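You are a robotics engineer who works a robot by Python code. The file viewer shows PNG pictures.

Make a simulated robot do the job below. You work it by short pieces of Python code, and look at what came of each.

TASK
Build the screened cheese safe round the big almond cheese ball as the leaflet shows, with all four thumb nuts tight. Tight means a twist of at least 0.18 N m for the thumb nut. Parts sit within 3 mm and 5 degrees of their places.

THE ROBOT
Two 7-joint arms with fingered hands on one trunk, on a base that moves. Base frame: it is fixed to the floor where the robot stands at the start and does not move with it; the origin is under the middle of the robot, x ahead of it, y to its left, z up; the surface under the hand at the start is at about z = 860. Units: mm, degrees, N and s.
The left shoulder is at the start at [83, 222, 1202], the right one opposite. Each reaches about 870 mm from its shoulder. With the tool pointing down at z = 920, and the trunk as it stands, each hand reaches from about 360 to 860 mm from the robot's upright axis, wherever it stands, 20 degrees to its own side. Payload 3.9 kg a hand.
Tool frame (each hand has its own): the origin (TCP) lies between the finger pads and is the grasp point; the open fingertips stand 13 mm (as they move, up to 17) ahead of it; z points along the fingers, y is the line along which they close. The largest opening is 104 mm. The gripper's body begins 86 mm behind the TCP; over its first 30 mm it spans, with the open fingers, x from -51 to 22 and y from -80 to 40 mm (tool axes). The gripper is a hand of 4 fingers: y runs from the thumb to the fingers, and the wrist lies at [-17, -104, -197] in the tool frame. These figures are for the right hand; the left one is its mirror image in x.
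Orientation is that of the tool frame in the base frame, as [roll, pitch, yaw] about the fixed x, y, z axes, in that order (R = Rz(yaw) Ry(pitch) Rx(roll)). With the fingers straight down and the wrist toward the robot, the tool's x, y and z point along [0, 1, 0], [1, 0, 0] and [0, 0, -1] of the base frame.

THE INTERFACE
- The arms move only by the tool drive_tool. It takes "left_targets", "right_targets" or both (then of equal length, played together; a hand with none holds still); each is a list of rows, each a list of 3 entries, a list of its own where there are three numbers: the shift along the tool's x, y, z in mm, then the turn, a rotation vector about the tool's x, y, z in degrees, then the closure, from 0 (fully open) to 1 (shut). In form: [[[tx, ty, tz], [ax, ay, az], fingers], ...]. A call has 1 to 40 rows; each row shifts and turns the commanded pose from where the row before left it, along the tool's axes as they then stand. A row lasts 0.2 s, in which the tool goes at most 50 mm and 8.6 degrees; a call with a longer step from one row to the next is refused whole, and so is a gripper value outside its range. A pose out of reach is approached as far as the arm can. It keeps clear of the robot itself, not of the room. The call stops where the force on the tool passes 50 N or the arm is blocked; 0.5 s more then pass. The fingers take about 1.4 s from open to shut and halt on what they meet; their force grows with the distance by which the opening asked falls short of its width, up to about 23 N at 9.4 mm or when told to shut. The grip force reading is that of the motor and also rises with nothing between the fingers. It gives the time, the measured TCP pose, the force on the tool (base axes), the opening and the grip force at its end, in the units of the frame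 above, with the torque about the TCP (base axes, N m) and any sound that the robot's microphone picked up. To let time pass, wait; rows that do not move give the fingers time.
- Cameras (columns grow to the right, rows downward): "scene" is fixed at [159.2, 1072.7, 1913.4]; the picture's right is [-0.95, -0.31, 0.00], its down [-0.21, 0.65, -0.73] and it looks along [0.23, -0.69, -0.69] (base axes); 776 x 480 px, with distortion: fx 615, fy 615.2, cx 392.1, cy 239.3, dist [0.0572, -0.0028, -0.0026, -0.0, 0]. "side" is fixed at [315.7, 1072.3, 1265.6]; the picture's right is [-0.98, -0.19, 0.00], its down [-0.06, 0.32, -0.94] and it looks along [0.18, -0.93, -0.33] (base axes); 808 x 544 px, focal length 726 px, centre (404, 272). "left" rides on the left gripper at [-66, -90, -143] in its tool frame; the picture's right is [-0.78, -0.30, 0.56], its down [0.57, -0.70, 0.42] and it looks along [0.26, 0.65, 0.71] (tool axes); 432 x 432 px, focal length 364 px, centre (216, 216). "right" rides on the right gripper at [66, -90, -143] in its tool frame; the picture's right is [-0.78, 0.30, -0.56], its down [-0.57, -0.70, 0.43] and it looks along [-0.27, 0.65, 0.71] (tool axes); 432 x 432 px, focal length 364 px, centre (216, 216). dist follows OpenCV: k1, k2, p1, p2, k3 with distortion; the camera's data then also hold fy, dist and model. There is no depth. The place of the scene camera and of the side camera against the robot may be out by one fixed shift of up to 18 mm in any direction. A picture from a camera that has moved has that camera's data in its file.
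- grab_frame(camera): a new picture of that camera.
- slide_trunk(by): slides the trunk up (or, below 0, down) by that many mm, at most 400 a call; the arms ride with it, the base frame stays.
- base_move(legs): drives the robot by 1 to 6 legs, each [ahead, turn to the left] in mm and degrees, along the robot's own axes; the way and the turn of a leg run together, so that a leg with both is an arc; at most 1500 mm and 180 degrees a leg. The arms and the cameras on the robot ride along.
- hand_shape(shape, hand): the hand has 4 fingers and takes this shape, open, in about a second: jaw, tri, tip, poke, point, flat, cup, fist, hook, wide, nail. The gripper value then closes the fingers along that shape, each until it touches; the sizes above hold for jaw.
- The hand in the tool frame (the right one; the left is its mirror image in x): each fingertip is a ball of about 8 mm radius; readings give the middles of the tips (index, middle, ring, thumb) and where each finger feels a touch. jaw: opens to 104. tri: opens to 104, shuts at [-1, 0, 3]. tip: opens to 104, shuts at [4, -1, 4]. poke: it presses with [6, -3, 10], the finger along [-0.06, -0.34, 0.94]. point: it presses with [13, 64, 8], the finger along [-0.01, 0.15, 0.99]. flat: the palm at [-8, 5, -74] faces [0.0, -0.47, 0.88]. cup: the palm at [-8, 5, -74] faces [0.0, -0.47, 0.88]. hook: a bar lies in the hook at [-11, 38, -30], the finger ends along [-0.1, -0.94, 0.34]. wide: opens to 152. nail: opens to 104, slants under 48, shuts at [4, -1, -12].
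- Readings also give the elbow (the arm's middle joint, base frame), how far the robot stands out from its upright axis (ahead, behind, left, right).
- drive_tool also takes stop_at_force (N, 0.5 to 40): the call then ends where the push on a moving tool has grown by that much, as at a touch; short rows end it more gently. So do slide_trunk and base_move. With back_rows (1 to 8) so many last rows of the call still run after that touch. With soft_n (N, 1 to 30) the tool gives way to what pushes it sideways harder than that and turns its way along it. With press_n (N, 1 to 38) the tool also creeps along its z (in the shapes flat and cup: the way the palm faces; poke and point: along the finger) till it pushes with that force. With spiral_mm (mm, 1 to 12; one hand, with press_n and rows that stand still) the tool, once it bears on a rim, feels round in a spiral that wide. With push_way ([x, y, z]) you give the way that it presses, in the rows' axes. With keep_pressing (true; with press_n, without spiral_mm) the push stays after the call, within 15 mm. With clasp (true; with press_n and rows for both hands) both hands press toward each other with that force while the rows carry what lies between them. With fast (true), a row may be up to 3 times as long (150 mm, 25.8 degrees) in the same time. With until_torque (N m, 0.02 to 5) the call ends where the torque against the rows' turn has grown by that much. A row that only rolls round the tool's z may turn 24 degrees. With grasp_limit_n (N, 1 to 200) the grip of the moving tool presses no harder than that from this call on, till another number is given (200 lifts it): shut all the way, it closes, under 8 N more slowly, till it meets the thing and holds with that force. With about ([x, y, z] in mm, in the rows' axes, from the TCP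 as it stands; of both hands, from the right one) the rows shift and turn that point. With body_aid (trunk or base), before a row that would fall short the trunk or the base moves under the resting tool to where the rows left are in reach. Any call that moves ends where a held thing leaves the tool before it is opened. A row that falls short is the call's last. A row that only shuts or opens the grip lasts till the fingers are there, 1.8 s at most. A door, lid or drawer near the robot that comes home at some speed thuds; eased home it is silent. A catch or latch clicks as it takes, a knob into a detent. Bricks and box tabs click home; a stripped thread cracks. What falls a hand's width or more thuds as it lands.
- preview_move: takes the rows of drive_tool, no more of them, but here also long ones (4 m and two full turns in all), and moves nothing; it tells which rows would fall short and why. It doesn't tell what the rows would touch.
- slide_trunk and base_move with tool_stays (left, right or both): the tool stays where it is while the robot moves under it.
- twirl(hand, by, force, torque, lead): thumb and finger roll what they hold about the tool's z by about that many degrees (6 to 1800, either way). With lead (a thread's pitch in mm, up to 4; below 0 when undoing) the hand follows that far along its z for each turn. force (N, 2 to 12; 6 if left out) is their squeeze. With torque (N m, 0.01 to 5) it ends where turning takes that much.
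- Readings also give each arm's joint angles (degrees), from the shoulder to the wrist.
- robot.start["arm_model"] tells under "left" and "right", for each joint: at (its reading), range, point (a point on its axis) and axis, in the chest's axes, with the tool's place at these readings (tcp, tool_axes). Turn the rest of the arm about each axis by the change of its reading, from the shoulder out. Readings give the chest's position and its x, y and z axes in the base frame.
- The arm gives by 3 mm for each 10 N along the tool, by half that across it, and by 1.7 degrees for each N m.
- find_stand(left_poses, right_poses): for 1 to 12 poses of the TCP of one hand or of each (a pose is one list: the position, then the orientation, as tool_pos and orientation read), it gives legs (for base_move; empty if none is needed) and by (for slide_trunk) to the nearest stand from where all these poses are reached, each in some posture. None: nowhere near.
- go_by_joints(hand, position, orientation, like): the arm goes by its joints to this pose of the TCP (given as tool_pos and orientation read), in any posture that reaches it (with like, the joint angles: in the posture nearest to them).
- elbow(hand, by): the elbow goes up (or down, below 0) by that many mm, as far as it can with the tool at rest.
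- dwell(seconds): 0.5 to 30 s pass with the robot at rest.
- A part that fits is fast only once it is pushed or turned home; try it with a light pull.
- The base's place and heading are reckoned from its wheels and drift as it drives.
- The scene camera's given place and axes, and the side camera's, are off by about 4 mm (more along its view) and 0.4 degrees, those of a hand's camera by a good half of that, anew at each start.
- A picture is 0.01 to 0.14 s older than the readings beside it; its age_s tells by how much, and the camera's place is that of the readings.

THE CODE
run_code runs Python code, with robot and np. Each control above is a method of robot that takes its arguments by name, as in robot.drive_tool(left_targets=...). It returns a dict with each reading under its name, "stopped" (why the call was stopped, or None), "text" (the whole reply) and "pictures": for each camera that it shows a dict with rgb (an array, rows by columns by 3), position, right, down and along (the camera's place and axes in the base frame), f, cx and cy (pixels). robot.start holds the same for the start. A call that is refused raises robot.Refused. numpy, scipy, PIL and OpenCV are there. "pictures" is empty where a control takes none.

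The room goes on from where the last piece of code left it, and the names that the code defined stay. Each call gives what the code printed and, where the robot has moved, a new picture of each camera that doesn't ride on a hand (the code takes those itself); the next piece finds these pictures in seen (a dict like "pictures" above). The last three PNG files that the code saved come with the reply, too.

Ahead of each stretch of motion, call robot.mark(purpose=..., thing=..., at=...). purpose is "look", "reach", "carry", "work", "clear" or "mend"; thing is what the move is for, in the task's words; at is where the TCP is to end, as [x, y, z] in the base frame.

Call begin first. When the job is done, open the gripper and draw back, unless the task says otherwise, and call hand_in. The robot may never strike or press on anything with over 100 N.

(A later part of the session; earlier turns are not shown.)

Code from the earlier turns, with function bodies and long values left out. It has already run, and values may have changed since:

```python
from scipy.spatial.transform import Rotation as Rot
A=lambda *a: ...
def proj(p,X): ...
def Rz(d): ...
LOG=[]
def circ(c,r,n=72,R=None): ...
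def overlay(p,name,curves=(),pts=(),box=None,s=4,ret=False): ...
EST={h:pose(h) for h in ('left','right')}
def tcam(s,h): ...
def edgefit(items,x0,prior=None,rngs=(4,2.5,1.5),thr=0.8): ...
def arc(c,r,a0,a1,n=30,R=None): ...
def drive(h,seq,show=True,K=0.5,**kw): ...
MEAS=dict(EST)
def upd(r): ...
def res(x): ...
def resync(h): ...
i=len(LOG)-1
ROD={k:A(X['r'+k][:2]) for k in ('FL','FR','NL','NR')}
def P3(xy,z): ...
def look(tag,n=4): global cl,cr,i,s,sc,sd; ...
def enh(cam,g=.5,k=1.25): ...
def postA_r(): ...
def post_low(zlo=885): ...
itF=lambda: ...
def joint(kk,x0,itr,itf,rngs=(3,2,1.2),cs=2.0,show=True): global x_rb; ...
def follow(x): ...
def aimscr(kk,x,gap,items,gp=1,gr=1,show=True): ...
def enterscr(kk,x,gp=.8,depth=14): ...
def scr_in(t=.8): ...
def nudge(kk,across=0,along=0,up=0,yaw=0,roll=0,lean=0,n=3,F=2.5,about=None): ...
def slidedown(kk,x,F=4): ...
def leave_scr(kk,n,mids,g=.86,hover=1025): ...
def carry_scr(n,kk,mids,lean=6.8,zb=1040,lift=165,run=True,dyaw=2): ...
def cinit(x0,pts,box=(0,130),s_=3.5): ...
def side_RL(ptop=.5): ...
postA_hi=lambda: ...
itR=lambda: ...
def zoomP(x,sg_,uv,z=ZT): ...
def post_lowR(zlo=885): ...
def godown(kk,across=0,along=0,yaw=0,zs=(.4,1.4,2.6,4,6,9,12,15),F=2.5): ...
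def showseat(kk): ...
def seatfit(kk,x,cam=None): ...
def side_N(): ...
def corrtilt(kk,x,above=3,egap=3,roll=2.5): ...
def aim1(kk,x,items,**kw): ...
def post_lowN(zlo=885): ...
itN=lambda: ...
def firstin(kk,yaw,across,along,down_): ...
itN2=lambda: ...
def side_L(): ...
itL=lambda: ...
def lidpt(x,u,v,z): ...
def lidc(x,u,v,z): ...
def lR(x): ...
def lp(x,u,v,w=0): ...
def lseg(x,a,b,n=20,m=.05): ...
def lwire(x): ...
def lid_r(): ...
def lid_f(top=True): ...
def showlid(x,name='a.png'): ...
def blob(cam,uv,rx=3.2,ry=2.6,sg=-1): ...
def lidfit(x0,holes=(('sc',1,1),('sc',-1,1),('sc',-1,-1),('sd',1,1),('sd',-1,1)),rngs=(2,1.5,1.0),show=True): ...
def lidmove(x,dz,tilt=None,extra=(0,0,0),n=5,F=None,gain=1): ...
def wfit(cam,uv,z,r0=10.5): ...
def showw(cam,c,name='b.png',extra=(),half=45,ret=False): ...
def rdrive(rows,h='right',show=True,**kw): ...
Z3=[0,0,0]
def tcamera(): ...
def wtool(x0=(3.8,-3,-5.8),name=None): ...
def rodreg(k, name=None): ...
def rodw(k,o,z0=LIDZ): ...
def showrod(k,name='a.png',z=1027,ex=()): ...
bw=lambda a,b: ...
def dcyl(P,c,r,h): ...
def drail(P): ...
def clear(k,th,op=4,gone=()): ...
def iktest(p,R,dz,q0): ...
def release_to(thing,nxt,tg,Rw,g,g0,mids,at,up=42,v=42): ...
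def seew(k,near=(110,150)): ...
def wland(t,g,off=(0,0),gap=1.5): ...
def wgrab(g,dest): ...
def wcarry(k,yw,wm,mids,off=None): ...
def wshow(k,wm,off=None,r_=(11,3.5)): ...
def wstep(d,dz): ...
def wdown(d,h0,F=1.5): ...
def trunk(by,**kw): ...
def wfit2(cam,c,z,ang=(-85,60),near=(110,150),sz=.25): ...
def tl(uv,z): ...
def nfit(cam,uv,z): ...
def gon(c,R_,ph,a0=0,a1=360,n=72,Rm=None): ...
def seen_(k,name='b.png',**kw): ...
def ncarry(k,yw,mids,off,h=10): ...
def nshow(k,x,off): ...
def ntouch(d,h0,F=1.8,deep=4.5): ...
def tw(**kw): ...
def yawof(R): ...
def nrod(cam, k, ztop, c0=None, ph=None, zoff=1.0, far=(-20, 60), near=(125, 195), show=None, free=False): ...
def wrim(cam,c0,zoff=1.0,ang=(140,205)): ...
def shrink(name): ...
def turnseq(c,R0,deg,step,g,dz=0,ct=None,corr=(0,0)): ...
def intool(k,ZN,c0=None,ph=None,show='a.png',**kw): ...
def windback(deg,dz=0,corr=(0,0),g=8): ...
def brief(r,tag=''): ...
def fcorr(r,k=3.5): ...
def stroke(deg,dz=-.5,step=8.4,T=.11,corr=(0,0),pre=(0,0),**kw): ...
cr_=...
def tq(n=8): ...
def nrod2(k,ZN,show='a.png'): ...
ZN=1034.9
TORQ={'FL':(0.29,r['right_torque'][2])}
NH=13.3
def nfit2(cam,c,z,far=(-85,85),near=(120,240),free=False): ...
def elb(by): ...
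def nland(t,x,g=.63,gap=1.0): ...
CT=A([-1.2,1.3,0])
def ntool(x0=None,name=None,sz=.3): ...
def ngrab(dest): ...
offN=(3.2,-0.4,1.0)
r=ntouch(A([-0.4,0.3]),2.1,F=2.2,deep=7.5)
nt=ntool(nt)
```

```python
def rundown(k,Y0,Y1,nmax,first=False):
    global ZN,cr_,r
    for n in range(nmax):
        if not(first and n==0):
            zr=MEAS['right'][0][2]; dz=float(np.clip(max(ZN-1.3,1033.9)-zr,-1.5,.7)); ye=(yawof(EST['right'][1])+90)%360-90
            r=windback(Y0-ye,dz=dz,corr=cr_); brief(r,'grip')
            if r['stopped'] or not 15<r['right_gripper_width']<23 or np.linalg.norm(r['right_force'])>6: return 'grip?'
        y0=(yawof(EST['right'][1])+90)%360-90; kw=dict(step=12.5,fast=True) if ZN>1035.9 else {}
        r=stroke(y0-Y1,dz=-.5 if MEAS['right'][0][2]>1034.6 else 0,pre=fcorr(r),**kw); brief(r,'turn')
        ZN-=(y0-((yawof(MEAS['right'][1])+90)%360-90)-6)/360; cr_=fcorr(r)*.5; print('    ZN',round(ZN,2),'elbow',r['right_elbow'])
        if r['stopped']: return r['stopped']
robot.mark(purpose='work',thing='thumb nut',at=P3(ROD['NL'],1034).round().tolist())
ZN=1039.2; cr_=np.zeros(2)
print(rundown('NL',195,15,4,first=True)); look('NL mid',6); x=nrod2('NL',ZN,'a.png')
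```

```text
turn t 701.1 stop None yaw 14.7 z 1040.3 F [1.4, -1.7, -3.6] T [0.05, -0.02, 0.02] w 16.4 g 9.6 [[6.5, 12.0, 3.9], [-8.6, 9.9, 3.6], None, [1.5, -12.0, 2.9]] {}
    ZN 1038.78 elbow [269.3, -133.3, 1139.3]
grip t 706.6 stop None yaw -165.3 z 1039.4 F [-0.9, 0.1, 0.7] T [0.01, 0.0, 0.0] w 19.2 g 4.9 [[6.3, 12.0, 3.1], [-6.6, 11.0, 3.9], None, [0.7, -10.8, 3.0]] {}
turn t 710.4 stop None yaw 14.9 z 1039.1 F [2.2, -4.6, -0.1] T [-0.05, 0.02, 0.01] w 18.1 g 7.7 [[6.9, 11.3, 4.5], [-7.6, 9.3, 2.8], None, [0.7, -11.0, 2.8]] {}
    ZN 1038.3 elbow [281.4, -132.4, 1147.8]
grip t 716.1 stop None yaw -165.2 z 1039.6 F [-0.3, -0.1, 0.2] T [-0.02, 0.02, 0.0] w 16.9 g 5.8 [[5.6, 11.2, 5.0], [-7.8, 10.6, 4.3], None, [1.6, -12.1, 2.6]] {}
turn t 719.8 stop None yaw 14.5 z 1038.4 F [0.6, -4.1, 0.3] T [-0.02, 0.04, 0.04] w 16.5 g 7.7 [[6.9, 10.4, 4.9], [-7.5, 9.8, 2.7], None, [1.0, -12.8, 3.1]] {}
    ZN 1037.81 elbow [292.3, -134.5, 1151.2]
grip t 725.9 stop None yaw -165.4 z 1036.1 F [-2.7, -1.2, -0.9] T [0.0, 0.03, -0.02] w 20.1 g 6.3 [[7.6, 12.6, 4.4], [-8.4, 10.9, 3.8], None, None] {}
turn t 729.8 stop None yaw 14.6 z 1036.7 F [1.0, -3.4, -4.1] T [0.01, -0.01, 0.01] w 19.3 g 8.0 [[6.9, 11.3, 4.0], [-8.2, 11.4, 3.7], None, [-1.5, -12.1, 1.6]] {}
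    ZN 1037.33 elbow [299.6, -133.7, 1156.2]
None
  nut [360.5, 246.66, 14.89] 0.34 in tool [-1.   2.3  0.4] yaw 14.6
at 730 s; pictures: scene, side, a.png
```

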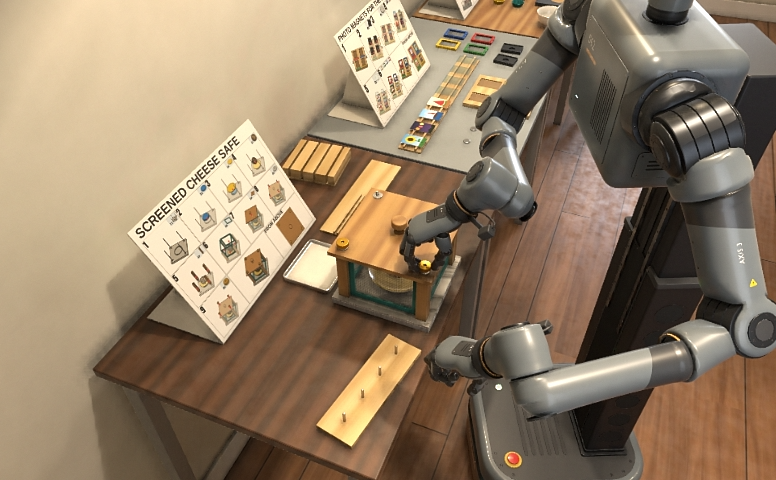

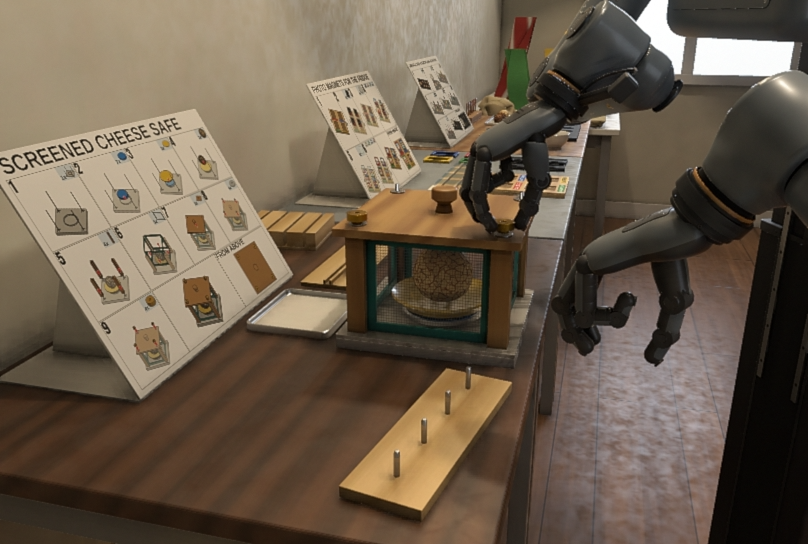

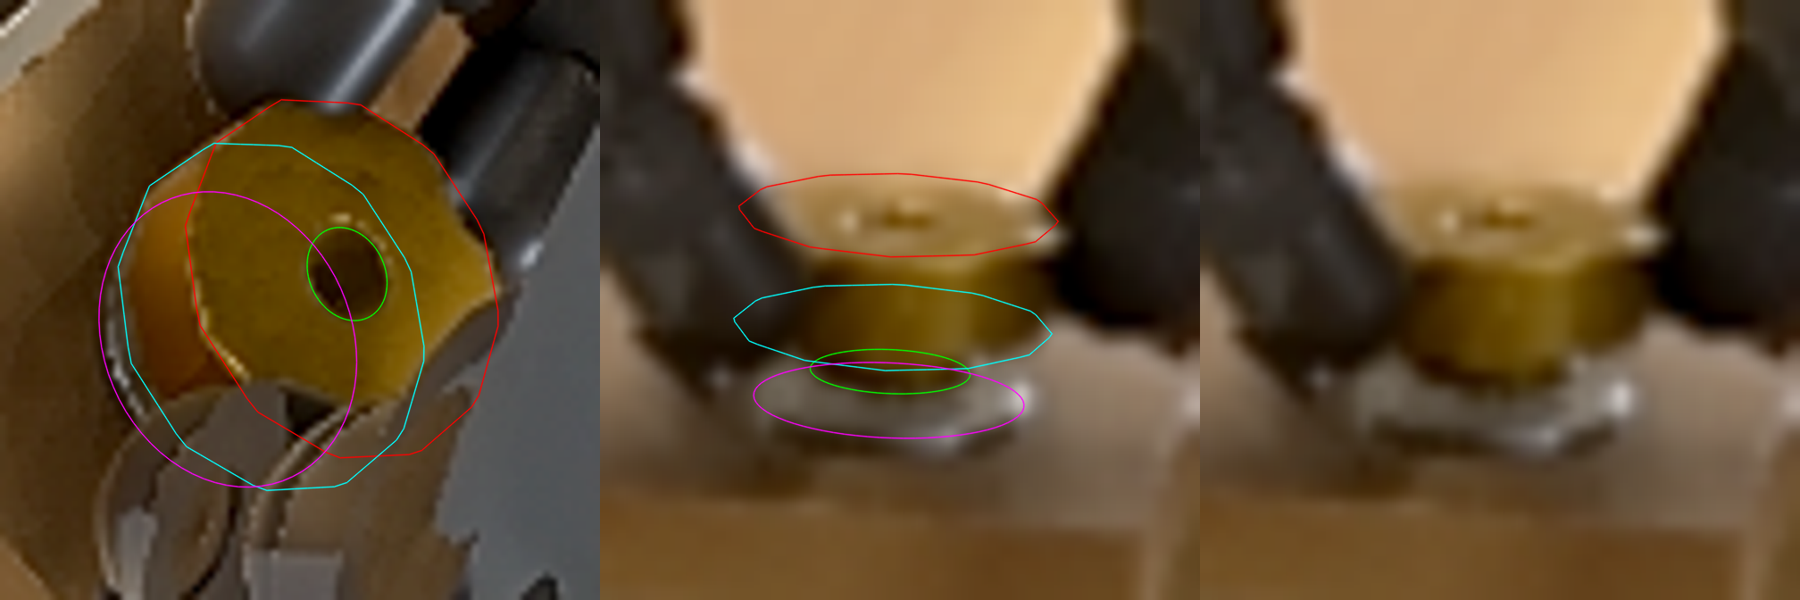

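```python
print(ZN, cr_, CT, TORQ)
print(EST['right'][0], yawof(EST['right'][1]))
```

```text
1037.3266614323932 [ 0.1 -0.5] [-1.2  1.3  0. ] {'FL': (0.29, 0.3)}
[ 358.2  244.8 1032.4] 15.000000000000012
at 730 s; pictures: none, as the robot has not moved
```

```python
robot.mark(purpose='work',thing='thumb nut',at=[362,246,1034])
why=rundown('NL',195,15,7); print(why, ZN, yawof(MEAS['right'][1]), MEAS['right'][0])
look('NL run',6); nrod2('NL',max(ZN,1034.9),'a.png')
```

```text
grip t 736.6 stop None yaw -165.5 z 1036.1 F [0.2, 1.1, 0.2] T [0.01, -0.03, 0.0] w 18.7 g 8.7 [[6.8, 11.9, 4.0], [-7.3, 11.1, 2.5], None, [1.1, -11.9, 3.5]] {}
turn t 740.4 stop None yaw 14.2 z 1036.2 F [-0.1, -3.3, 0.4] T [-0.02, 0.01, 0.03] w 18.5 g 7.9 [[6.2, 10.6, 3.0], [-9.3, 11.2, 3.4], None, [0.1, -12.3, 2.9]] {}
    ZN 1036.84 elbow [305.9, -134.1, 1163.9]
grip t 746.1 stop None yaw -164.7 z 1036.9 F [-0.2, 1.6, -0.3] T [0.03, -0.06, -0.03] w 19.3 g 5.6 [[7.3, 12.3, 4.2], [-8.1, 10.9, 3.5], None, [1.6, -11.9, 2.7]] {}
turn t 750.0 stop None yaw 15.2 z 1036.1 F [1.0, -0.7, 0.6] T [0.0, -0.03, 0.01] w 19.4 g 6.0 [[4.4, 9.5, 4.4], [-9.9, 10.3, 3.9], None, [-1.0, -11.5, 1.8]] {}
    ZN 1036.36 elbow [319.3, -131.6, 1171.4]
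grip t 755.9 stop None yaw -164.6 z 1035.5 F [-1.1, -0.2, 0.0] T [0.0, 0.05, 0.01] w 18.2 g 5.0 [[4.8, 11.0, 4.4], [-8.2, 10.6, 3.8], None, [-2.1, -12.4, 2.8]] {}
turn t 759.8 stop None yaw 15.3 z 1035.5 F [-0.5, -0.7, 0.5] T [-0.02, 0.0, 0.02] w 15.9 g 8.1 [[4.9, 11.4, 4.1], [-8.5, 11.0, 4.4], None, [-0.9, -11.9, 3.4]] {}
    ZN 1035.88 elbow [334.0, -134.1, 1177.9]
grip t 765.5 stop None yaw -164.7 z 1033.4 F [0.0, -1.7, 0.1] T [-0.02, 0.01, 0.0] w 20.8 g 5.6 [[5.1, 12.4, 4.6], [-8.2, 12.2, 4.8], None, [-0.7, -11.1, 2.0]] {}
turn t 770.6 stop None yaw 15.4 z 1032.9 F [0.0, -0.5, 0.5] T [0.0, 0.0, 0.02] w 19.1 g 7.9 [[3.5, 12.1, 3.1], [-6.9, 13.4, 3.4], None, [0.5, -10.9, 1.4]] {}
    ZN 1035.39 elbow [341.8, -134.1, 1186.9]
grip t 775.7 stop None yaw -164.7 z 1034.6 F [-0.2, 0.1, 0.0] T [0.01, 0.0, 0.01] w 16.8 g 5.6 [[5.6, 13.8, 4.1], [-7.8, 12.0, 3.7], None, [-1.3, -11.3, 3.0]] {}
turn t 780.4 stop stopped in row 20 (right hand): the torque grew by the amount asked; the commanded pose is now the measured one yaw 51.8 z 1034.9 F [0.9, -1.9, -0.2] T [0.01, 0.0, 0.05] w 15.3 g 8.2 [[6.7, 11.3, 3.7], [-7.3, 11.0, 3.5], None, [0.5, -12.6, 2.5]] {}
    ZN 1035.01 elbow [393.7, -188.4, 1235.7]
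stopped in row 20 (right hand): the torque grew by the amount asked; the commanded pose is now the measured one 1035.0123235285082 51.82476088693373 [ 357.6  246.1 1034.9]
  nut [359.28, 247.12, 25.0] 0.38 in tool [-0.7  1.8  0.9] yaw 51.8
at 780 s; pictures: scene, side, a.png
```

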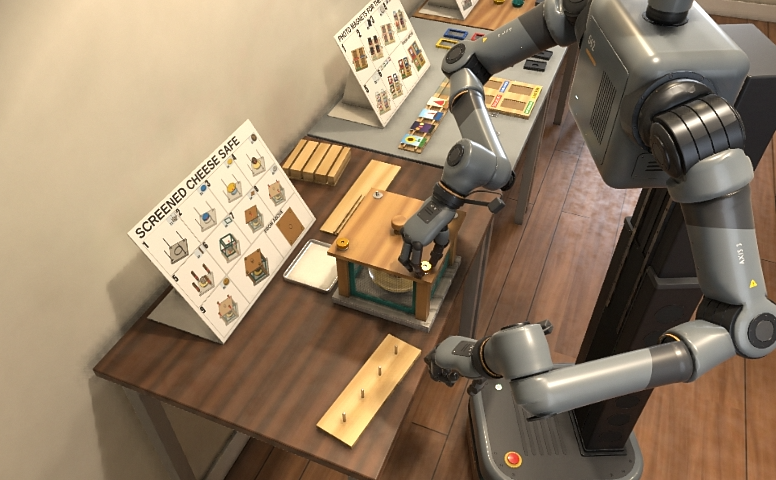

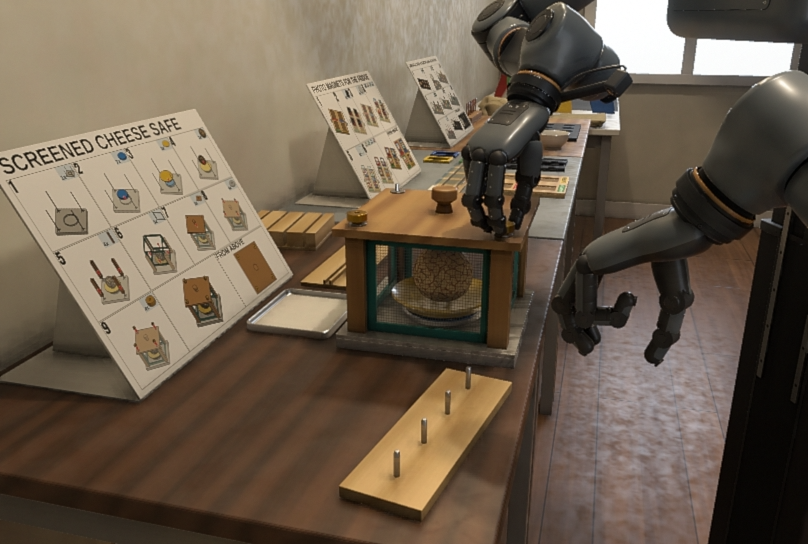

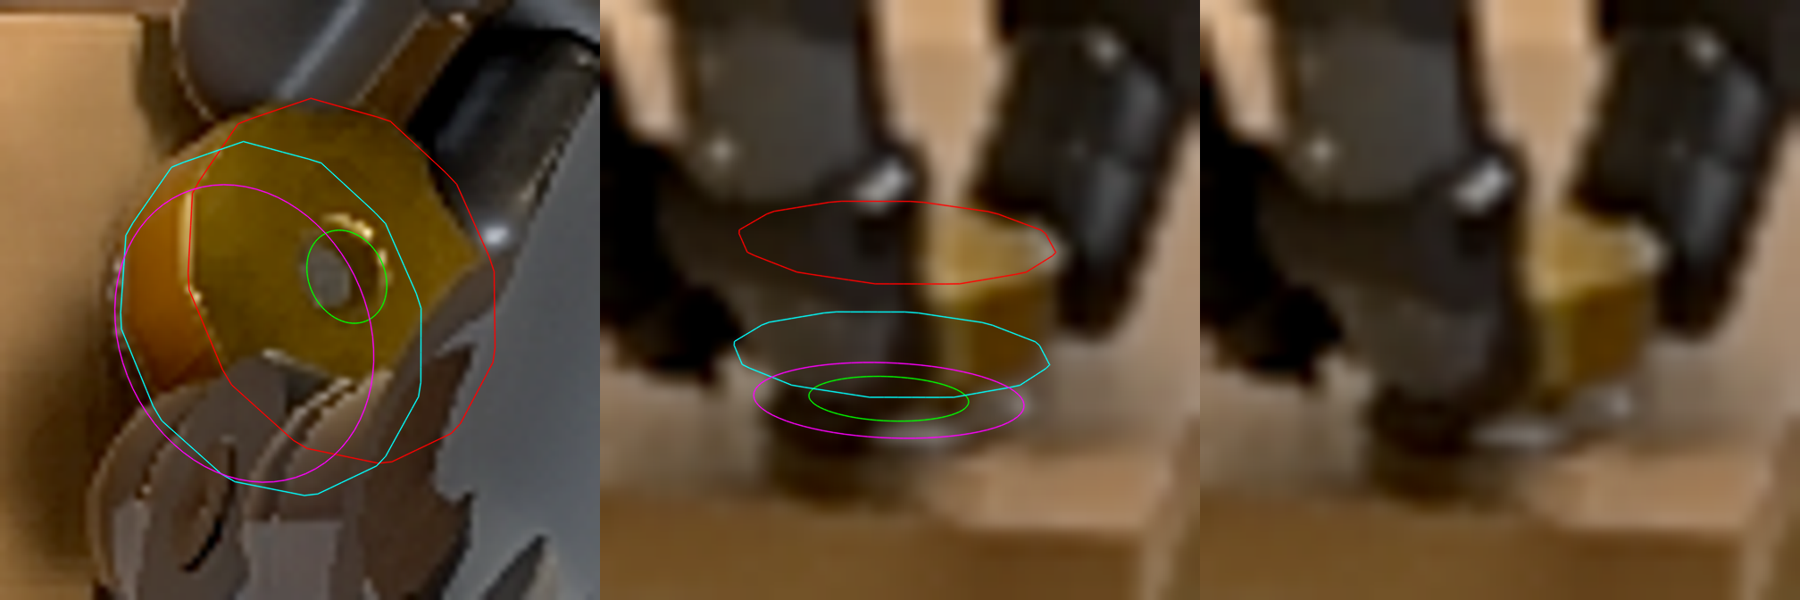

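```python
def tighten(deg=55):
    global r
    r=rdrive([[Z3,Z3,1]]*3,grasp_limit_n=20,show=False); brief(r,'firm'); T0=r['right_torque'][2]; p0,R0=EST['right']; c=p0+R0.apply(CT)
    r=drive('right',turnseq(c,R0,deg,4,1),K=0,stop_at_force=12,until_torque=float(np.clip(.26-T0,.08,.26)),show=False); brief(r,'tighten')
    r2=robot.dwell(seconds=0.5); upd(r2); print(r2['right_torque'],r2['right_force']); print(r2['text'][-900:]); return r2
r2=tighten(56); look('NL tight',6); nrod2('NL',1034.9,'a.png')
```

```text
firm t 781.2 stop None yaw 51.8 z 1034.6 F [1.0, -3.7, -0.4] T [0.01, -0.02, 0.14] w 14.9 g 19.7 [[6.7, 11.2, 3.9], [-8.9, 10.7, 2.9], None, [-0.2, -11.6, 3.2]] {}
tighten t 785.3 stop stopped in row 14 (right hand): the torque grew by the amount asked; the commanded pose is now the measured one yaw 4.9 z 1034.6 F [1.1, 4.0, -0.9] T [-0.02, -0.05, 0.18] w 15.6 g 20.1 [[4.8, 9.0, 3.0], [-11.2, 14.1, 4.5], None, [-1.1, -10.6, 2.2]] {}
[-0.03, 0.01, 0.2] [0.4, 3.2, 0.7]
4], [-0.1, -28.5, 3.1]]
left_joint angles: [-23.4, 29.5, 18.7, 106.3, -113.7, 70.9, 120.4]
left_elbow: [-152.0, 337.0, 1160.6]
right_tool_pos: [358.5, 251.9, 1034.1]
right_orientation: [179.6, -0.9, 94.8]
right_force: [0.4, 3.2, 0.7]
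right_mean force: [1.08, 3.39, 0.26]
right_torque: [-0.03, 0.01, 0.2]
right_gripper_width: 15.6
right_gripper_force: 20.3
right_shape: tri
right_fingertips: [[7.4, 12.8, 3.1], [-11.1, 18.1, 4.9], [-30.3, -4.3, -63.9], [0.3, -15.1, 2.2]]
right_touch: [[4.3, 10.1, 3.1], [-10.6, 13.5, 4.7], -, [-0.6, -10.0, 1.2]]
right_joint angles: [42.1, 11.1, -79.4, 103.8, 5.7, -105.8, 104.9]
right_elbow: [341.2, -110.5, 1187.1]
trunk travel left (down, up): [-852.0, 88.0]
robot x, y, heading: [-2.7, 1.1, 20.6]
stands out: [478.0, 236.0, 524.0, 299.0]
chest position: [0.0, 2.1, 1399.4]
chest axes: [[0.9357, 0.3527, -0.0005], [-0.3527, 0.9357, -0.0007], [0.0002, 0.0009, 1.0]]
  nut [356.93, 250.34, -7.92] 0.39 in tool [-1.4 -0.5  0.6] yaw 4.9
at 786 s; pictures: scene, side, a.png
```

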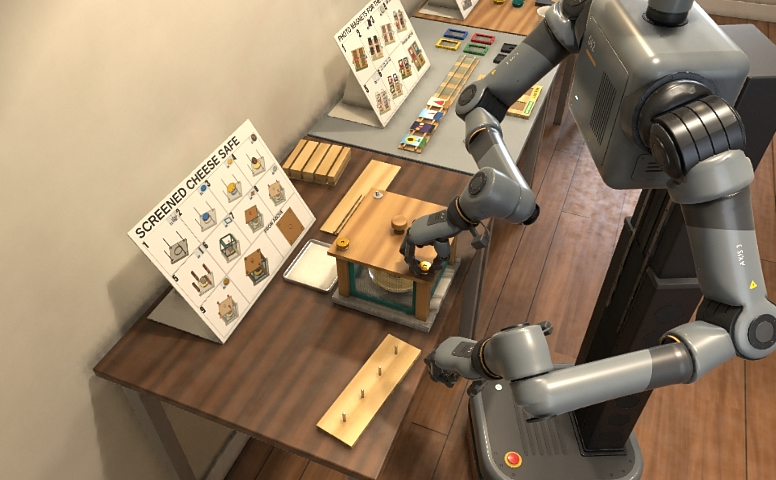

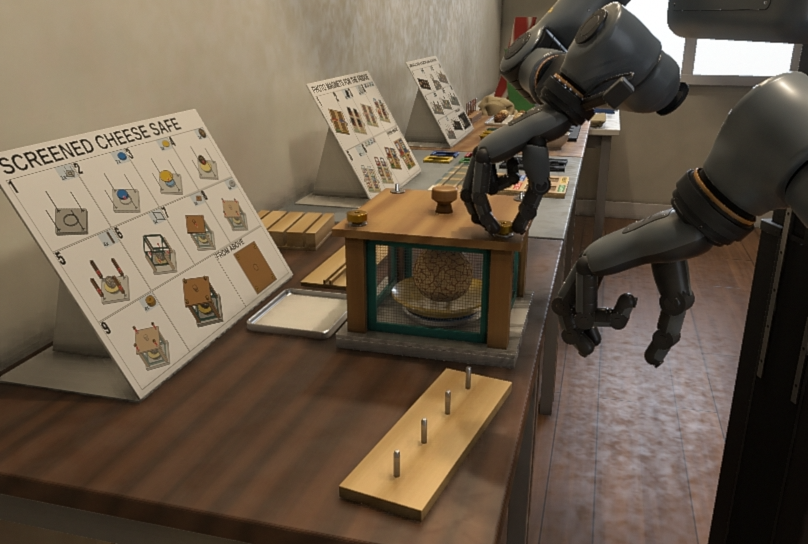

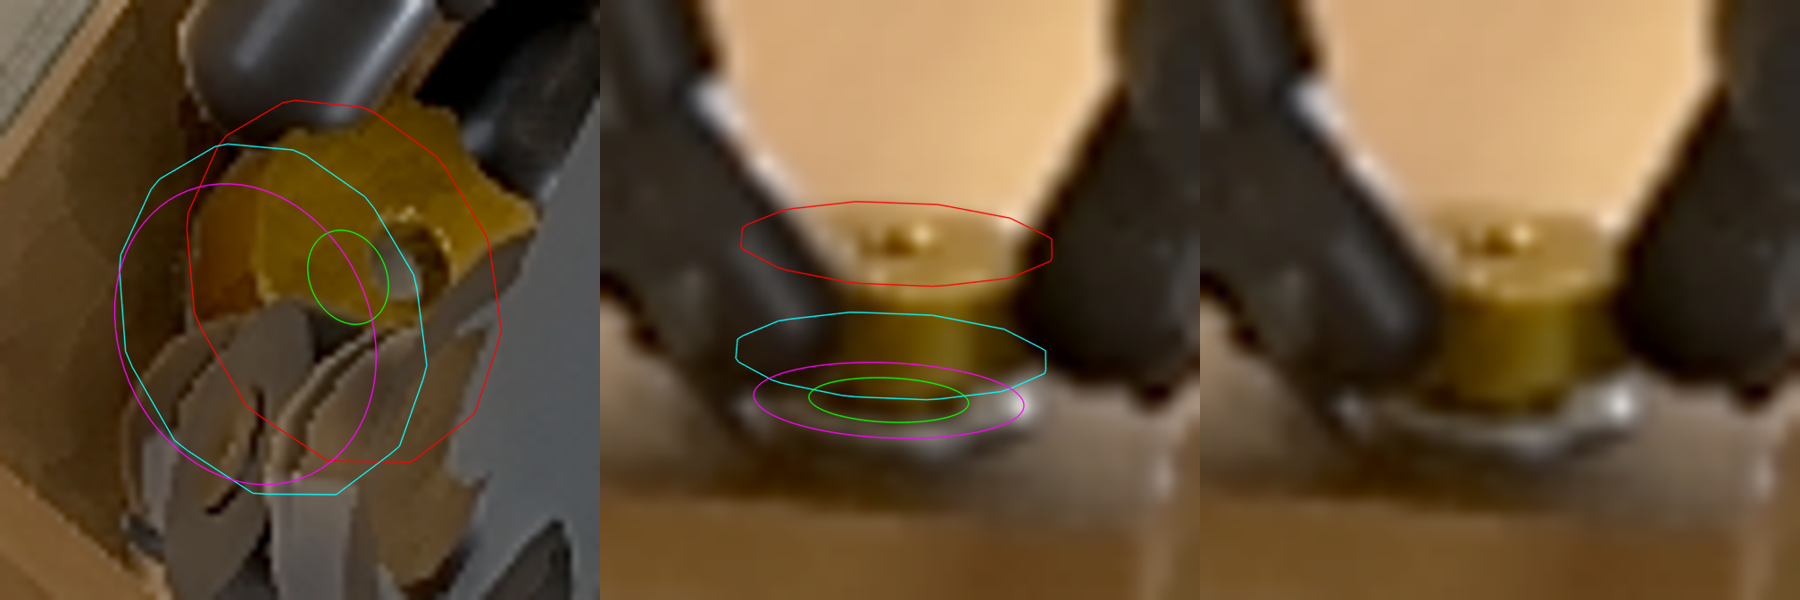

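```python
p0,R0=EST['right']; c=p0+R0.apply(CT); print(c)
cr_=A([359.2,247.2])-c[:2]; print(cr_)
r=windback(110,dz=0,corr=cr_,g=20); brief(r,'grip')
print(r['right_joint angles'] if 'right_joint angles' in r else [k for k in r.keys() if 'joint' in k])
look('NL regrip',6); nrod2('NL',1034.9,'a.png')
```

```text
[ 358.7  250.6 1034.5]
[ 0.5 -3.4]
grip t 790.1 stop None yaw 114.7 z 1034.8 F [-0.3, -1.3, -0.1] T [0.03, -0.01, -0.04] w 23.1 g 15.3 [[5.6, 10.7, 3.6], [-9.1, 12.1, 2.8], None, [-0.9, -9.9, 2.6]] {}
[74.3, 39.0, -93.2, 110.9, 79.0, -32.4, -7.8]
  nut [361.06, 244.94, 32.91] 0.34 in tool [-3.2  0.8  0.8] yaw 114.7
at 790 s; pictures: scene, side, a.png
```

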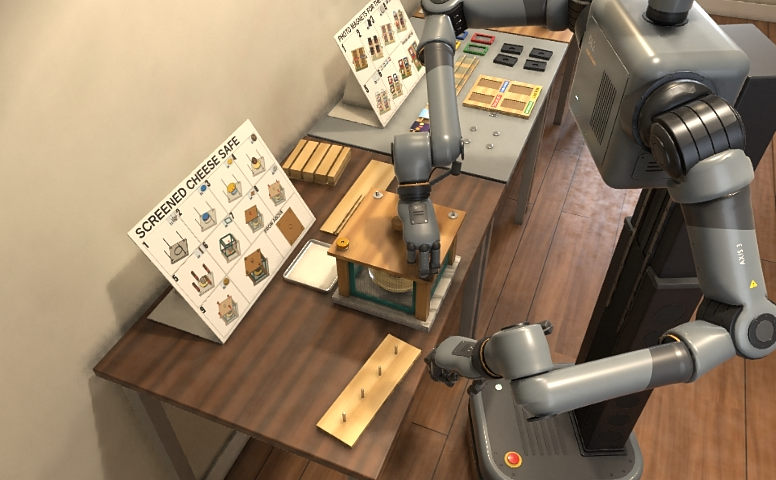

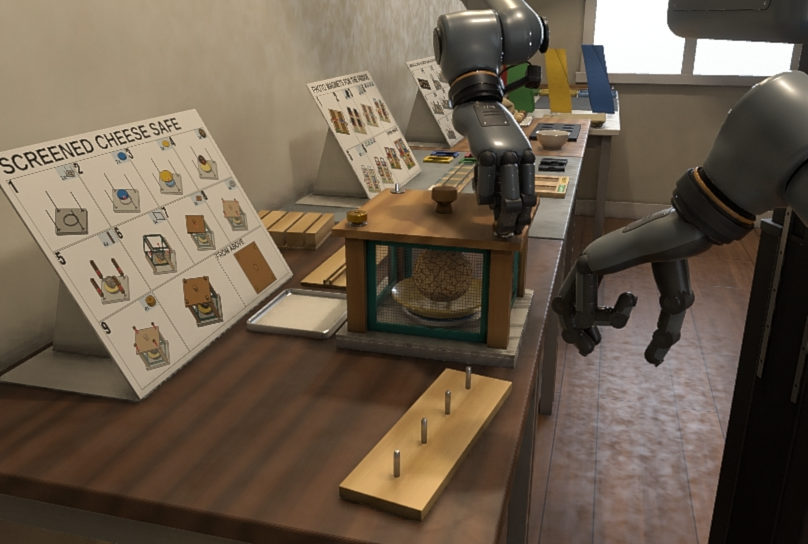

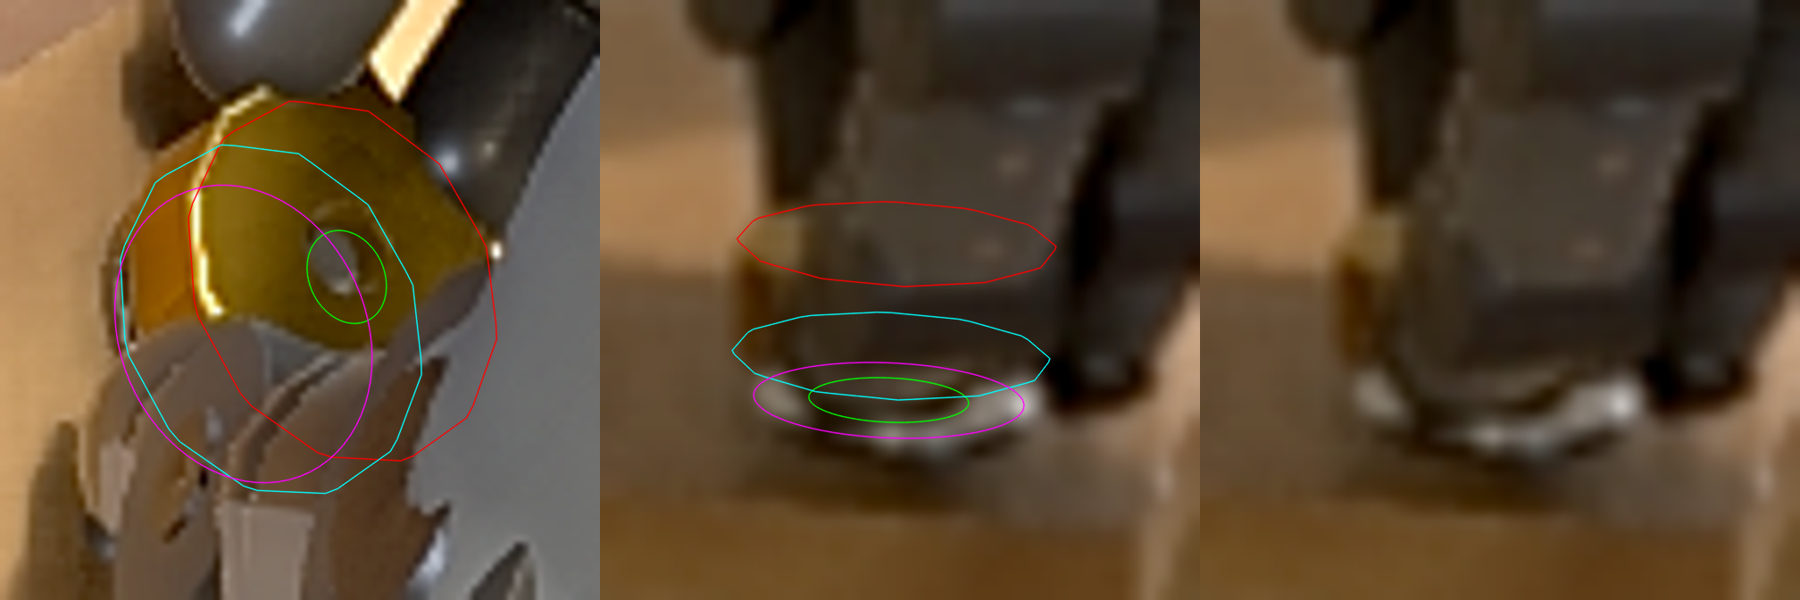

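```python
def tighten2(deg,target=.29,T0=None):
    global r
    T0=r['right_torque'][2] if T0 is None else T0; p0,R0=EST['right']; c=p0+R0.apply(CT)
    r=drive('right',turnseq(c,R0,deg,4,1),K=0,stop_at_force=12,until_torque=float(np.clip(target-T0,.08,.32)),show=False); brief(r,'tighten')
    r2=robot.dwell(seconds=0.5); upd(r2); print('rest',r2['right_torque'],r2['right_force'],r2['right_touch'],[l for l in r2['text'].split('\n') if 'sound' in l.lower()]); return r2
r2=tighten2(80,T0=-.02); look('NL tight2',6); nrod2('NL',1034.9,'a.png')
```

```text
tighten t 798.2 stop None yaw 34.6 z 1040.6 F [-4.2, 4.7, 8.8] T [0.08, 0.0, 0.07] w 18.0 g 18.7 [[5.5, 9.1, 9.2], [-7.8, 13.0, 9.2], None, [-4.6, -10.6, 9.7]] {}
rest [0.02, -0.01, 0.07] [-4.0, 4.6, 9.5] [[2.7, 9.7, 10.1], [-8.6, 12.8, 9.3], None, [-2.4, -11.6, 8.9]] []
  nut [359.03, 246.65, 26.14] 0.34 in tool [-4.1  0.9  6.6] yaw 34.6
at 799 s; pictures: scene, side, a.png
```

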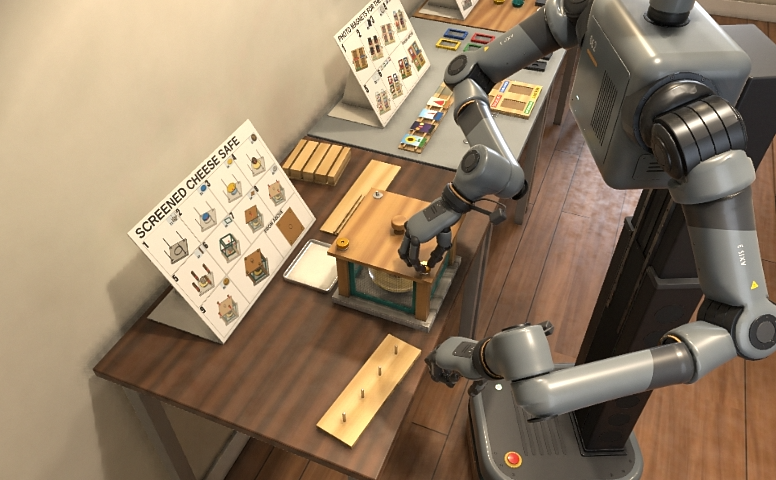

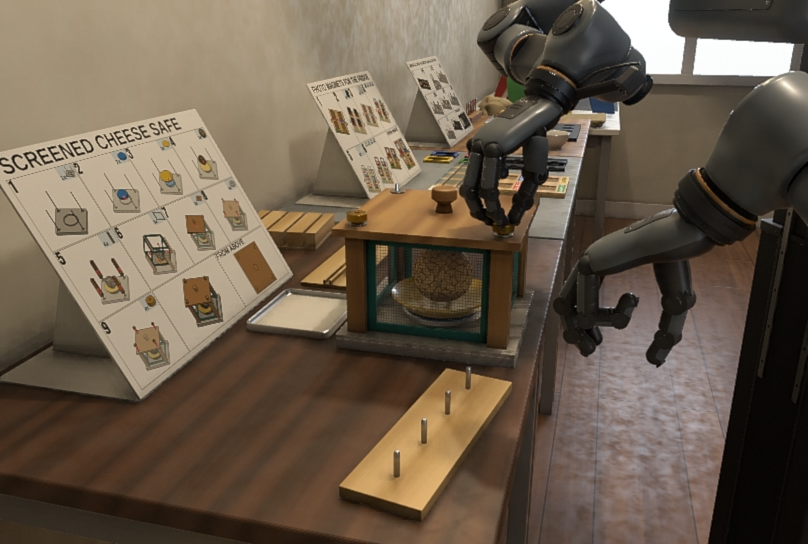

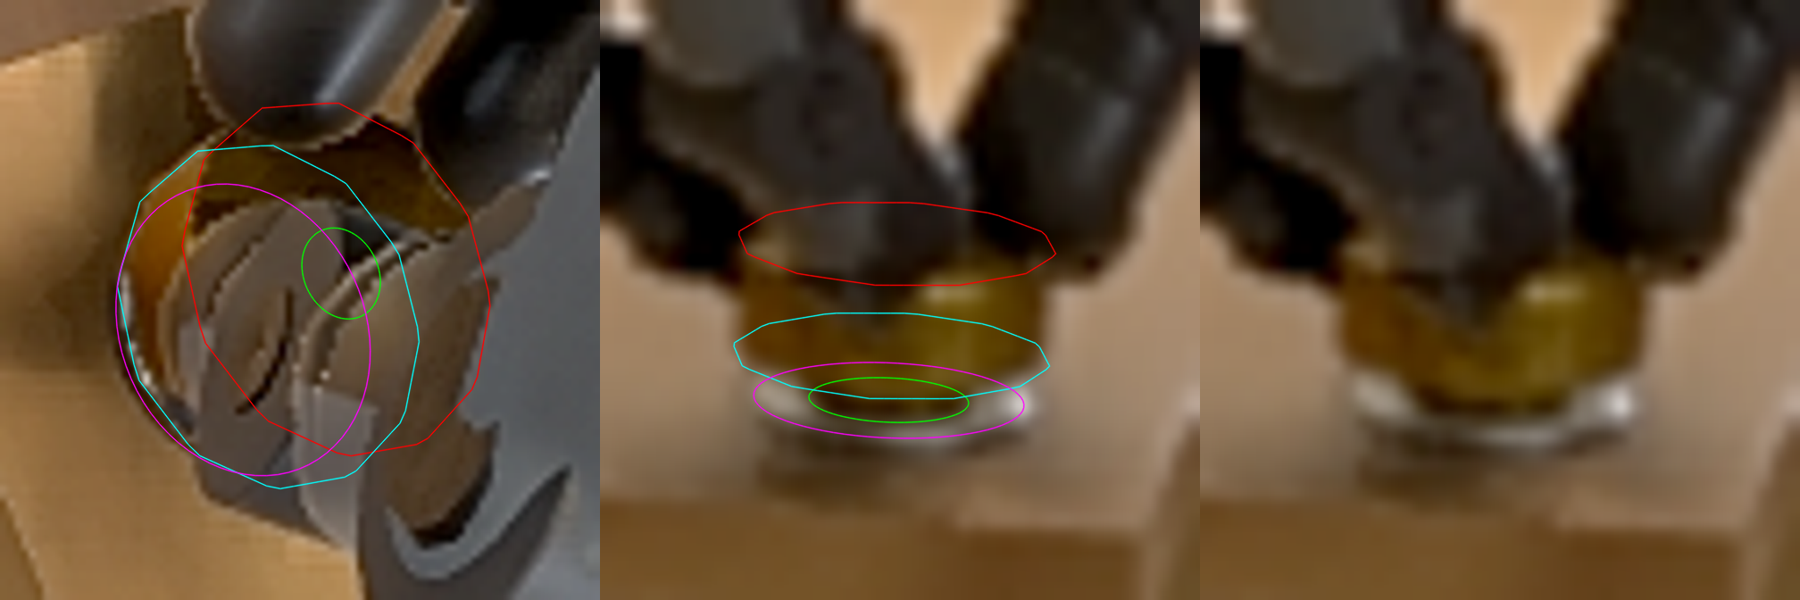

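```python
robot.mark(purpose='mend',thing='thumb nut',at=[361,245,1033])
p0,R0=EST['right']; c=p0+R0.apply(CT); y0=yawof(R0); print(c,y0)
seq=[(p0,R0,.62)]+turnseq(c,R0,-(105-y0),13,.57,dz=1033.2-p0[2],corr=A([360.8,245.2])-c[:2]); seq+=[seq[-1][:2]+(.6,)]
r=drive('right',seq,K=0,fast=True,show=False); brief(r,'around')
look('NL regrip2',6); x=nrod2('NL',1034.9,'a.png'); print(MEAS['right'][0])
```

```text
[ 357.7  249.  1040.6] 34.631791682956376
around t 802.6 stop None yaw 105.0 z 1030.7 F [0.9, -0.7, 8.9] T [0.15, 0.1, -0.02] w 36.8 g 3.9 None {}
  nut [360.81, 246.99, 21.27] 0.26 in tool [-0.9  6.  -3.2] yaw 105.0
[ 361.4  241.  1030.7]
at 803 s; pictures: scene, side, a.png
```

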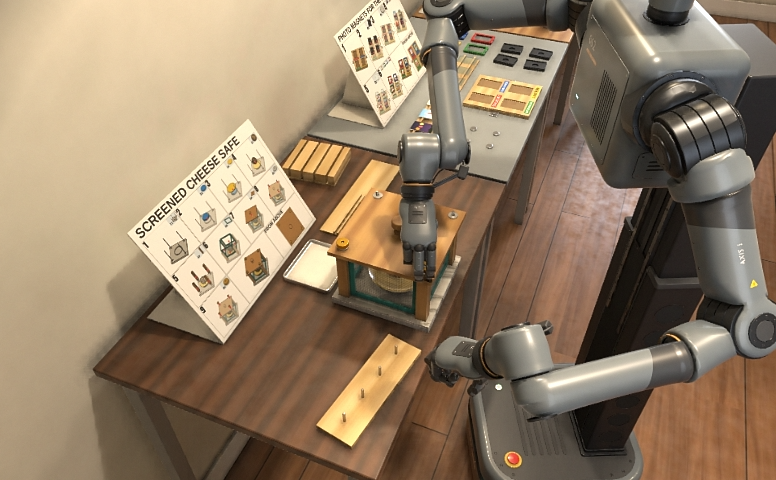

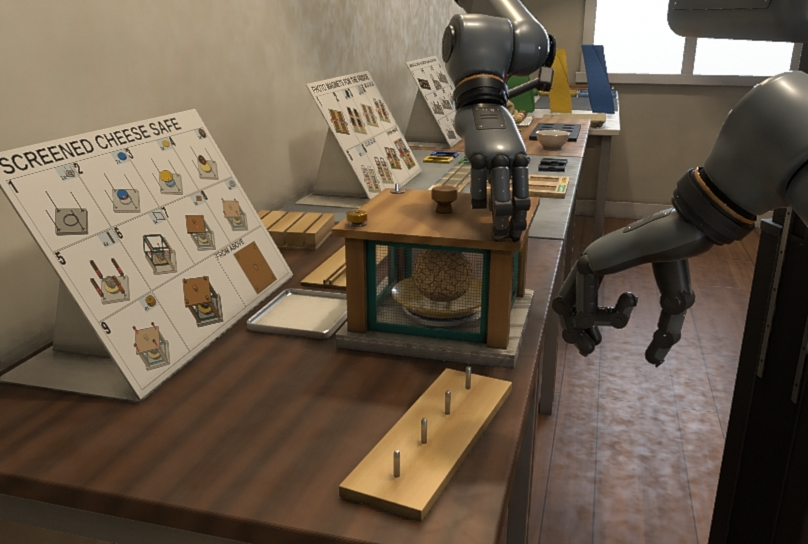

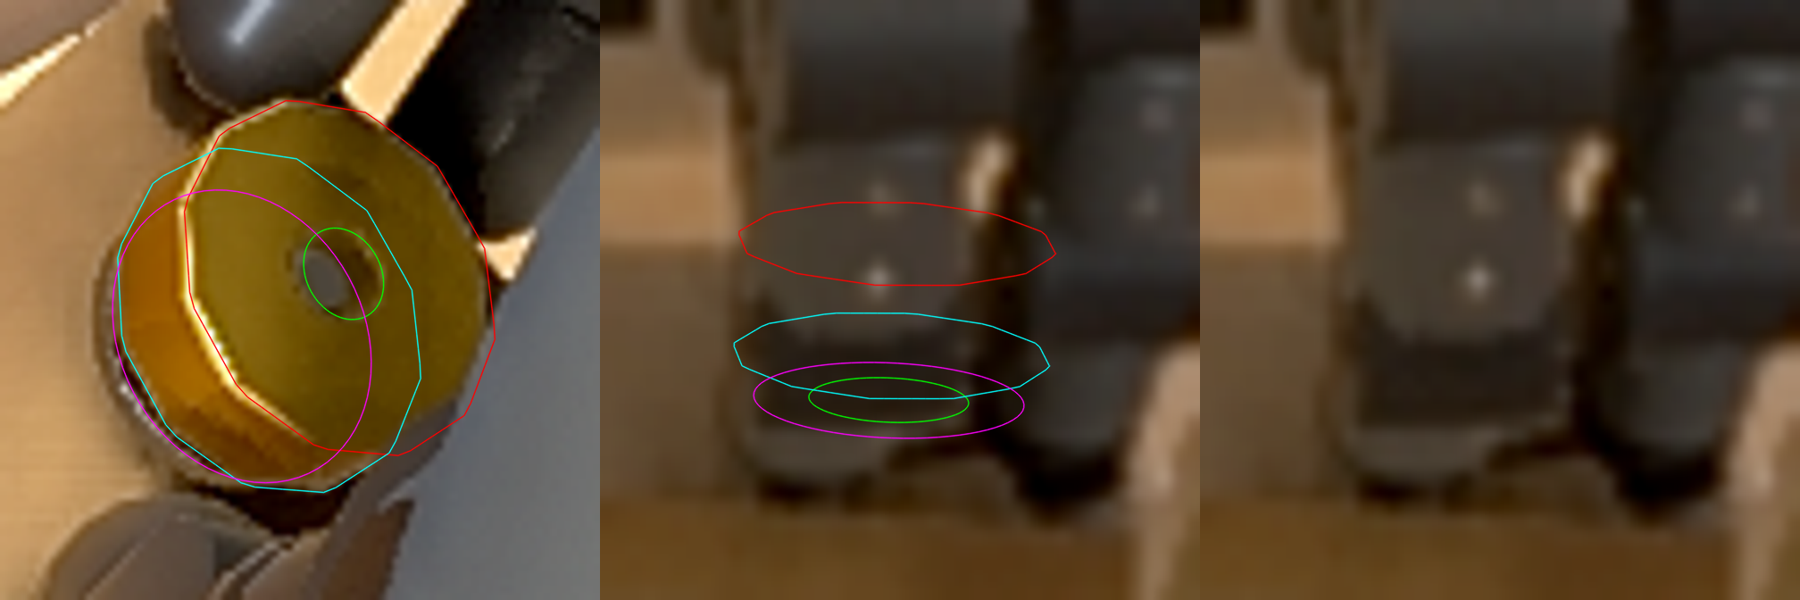

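```python
p0,R0=EST['right']; c=p0+R0.apply(CT); seq=[]
for fx,fz in ((0,.5),(.3,.9),(.7,1),(1,1),(1,1)):
    R=Rz(-8.5*fx)*R0; seq.append((c+A([-1.4*fx,4.2*fx,5.9*fz])-R.apply(CT),R,.63))
r=drive('right',seq,K=0,show=False); brief(r,'centre'); resync('right')
look('NL regrip3',6); x=nrod2('NL',1034.9,'a.png'); print(MEAS['right'][0])
```

```text
centre t 804.0 stop None yaw 96.5 z 1033.2 F [0.5, -0.4, -0.2] T [-0.01, -0.01, 0.01] w 39.4 g 0.0 None {}
  nut [359.48, 246.69, 3.04] 0.25 in tool [-1.1  1.8 -0.7] yaw 96.5
[ 358.6  244.8 1033.2]
at 804 s; pictures: scene, side, a.png
```

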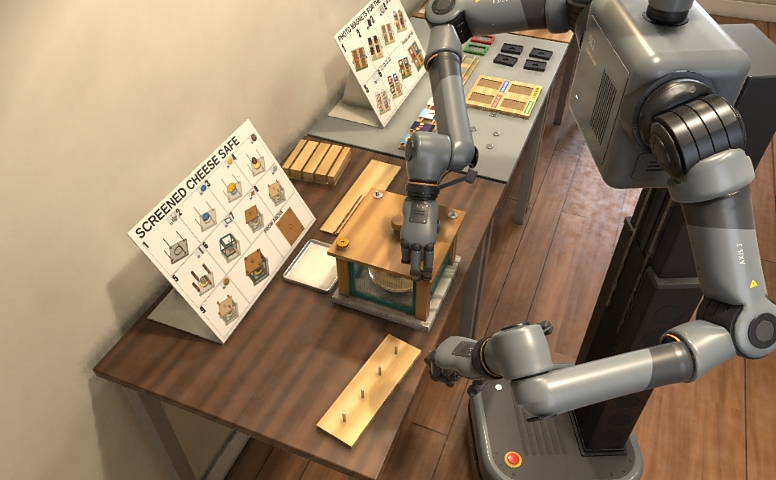

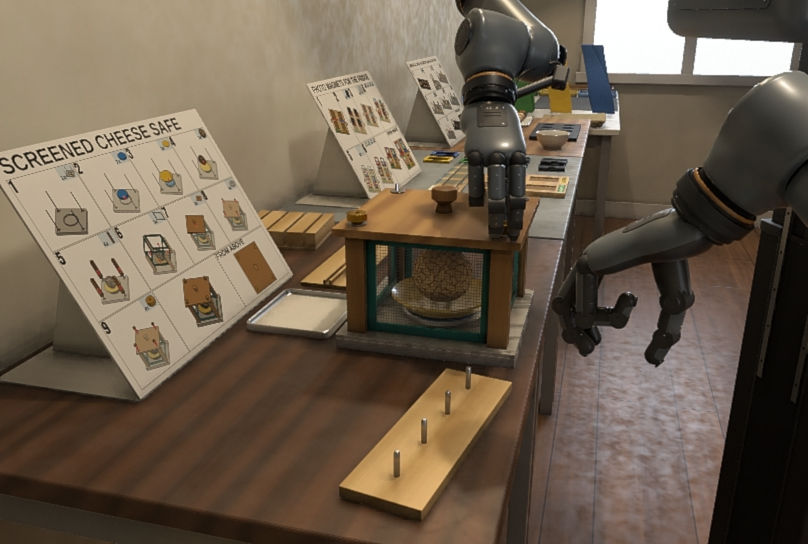

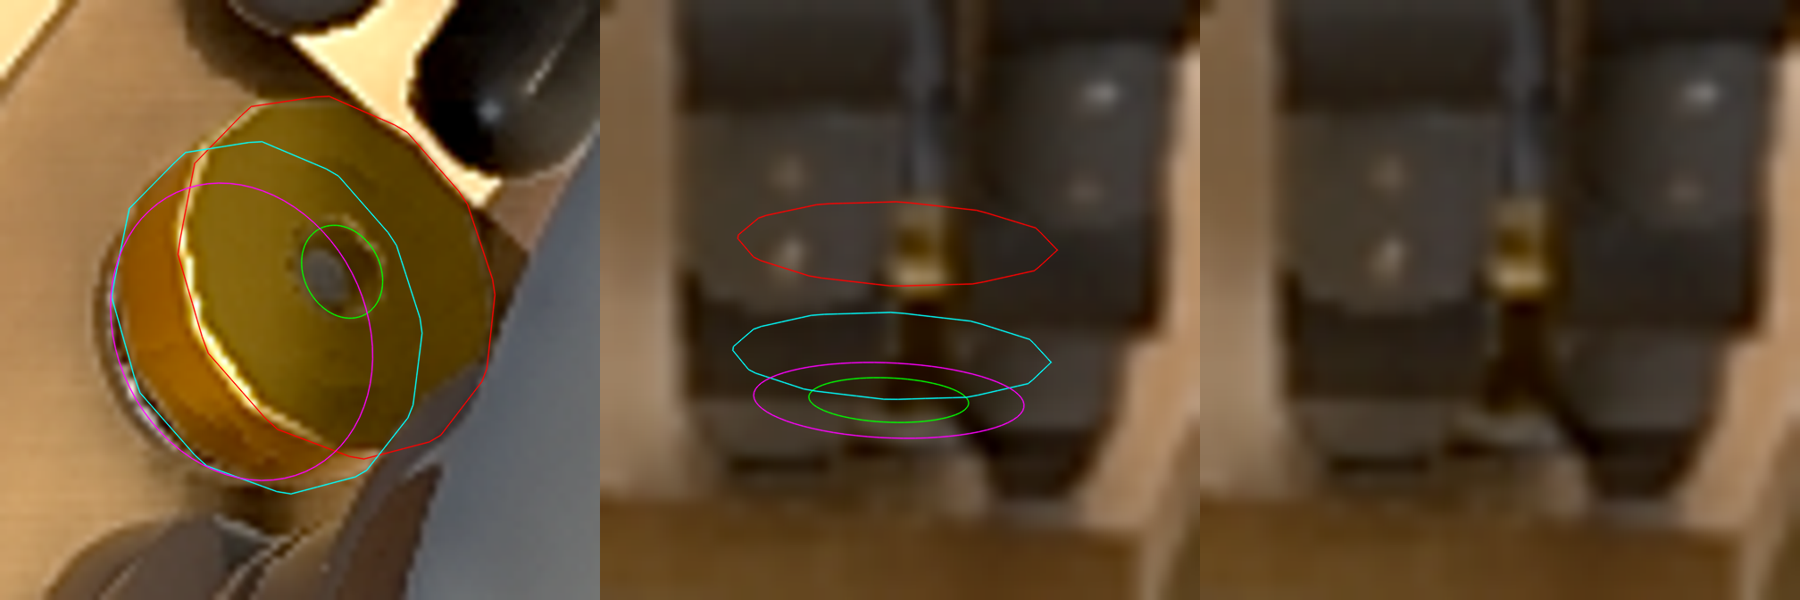

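```python
robot.mark(purpose='work',thing='thumb nut',at=[359,246,1033])
r=rdrive([[Z3,Z3,.7],[Z3,Z3,1],[Z3,Z3,1],[Z3,Z3,1]],grasp_limit_n=21,show=False); brief(r,'firm')
if 14<r['right_gripper_width']<25:
    r2=tighten2(42,target=.26); look('NL tight3',6); x=nrod2('NL',1034.9,'a.png')
```

```text
firm t 806.6 stop None yaw 96.5 z 1033.1 F [-1.2, -0.3, -1.7] T [0.0, 0.05, 0.0] w 17.9 g 21.2 [[5.7, 10.6, 2.7], [-9.8, 10.3, 3.2], None, [-0.6, -12.1, 1.8]] {}
tighten t 809.4 stop stopped in row 10 (right hand): the torque grew by the amount asked; the commanded pose is now the measured one yaw 68.1 z 1033.9 F [-2.8, 0.7, 0.0] T [-0.01, 0.01, 0.28] w 17.0 g 20.8 [[4.1, 11.4, 3.8], [-8.0, 12.4, 4.3], None, [0.7, -12.1, 1.7]] {}
rest [0.0, 0.02, 0.24] [-1.7, 2.7, 0.2] [[3.4, 11.2, 2.3], [-8.4, 12.4, 2.9], None, [-0.3, -12.2, 2.0]] []
  nut [359.55, 247.25, -4.92] 0.33 in tool [-2.5  2.4 -0.1] yaw 68.1
at 810 s; pictures: scene, side, a.png
```

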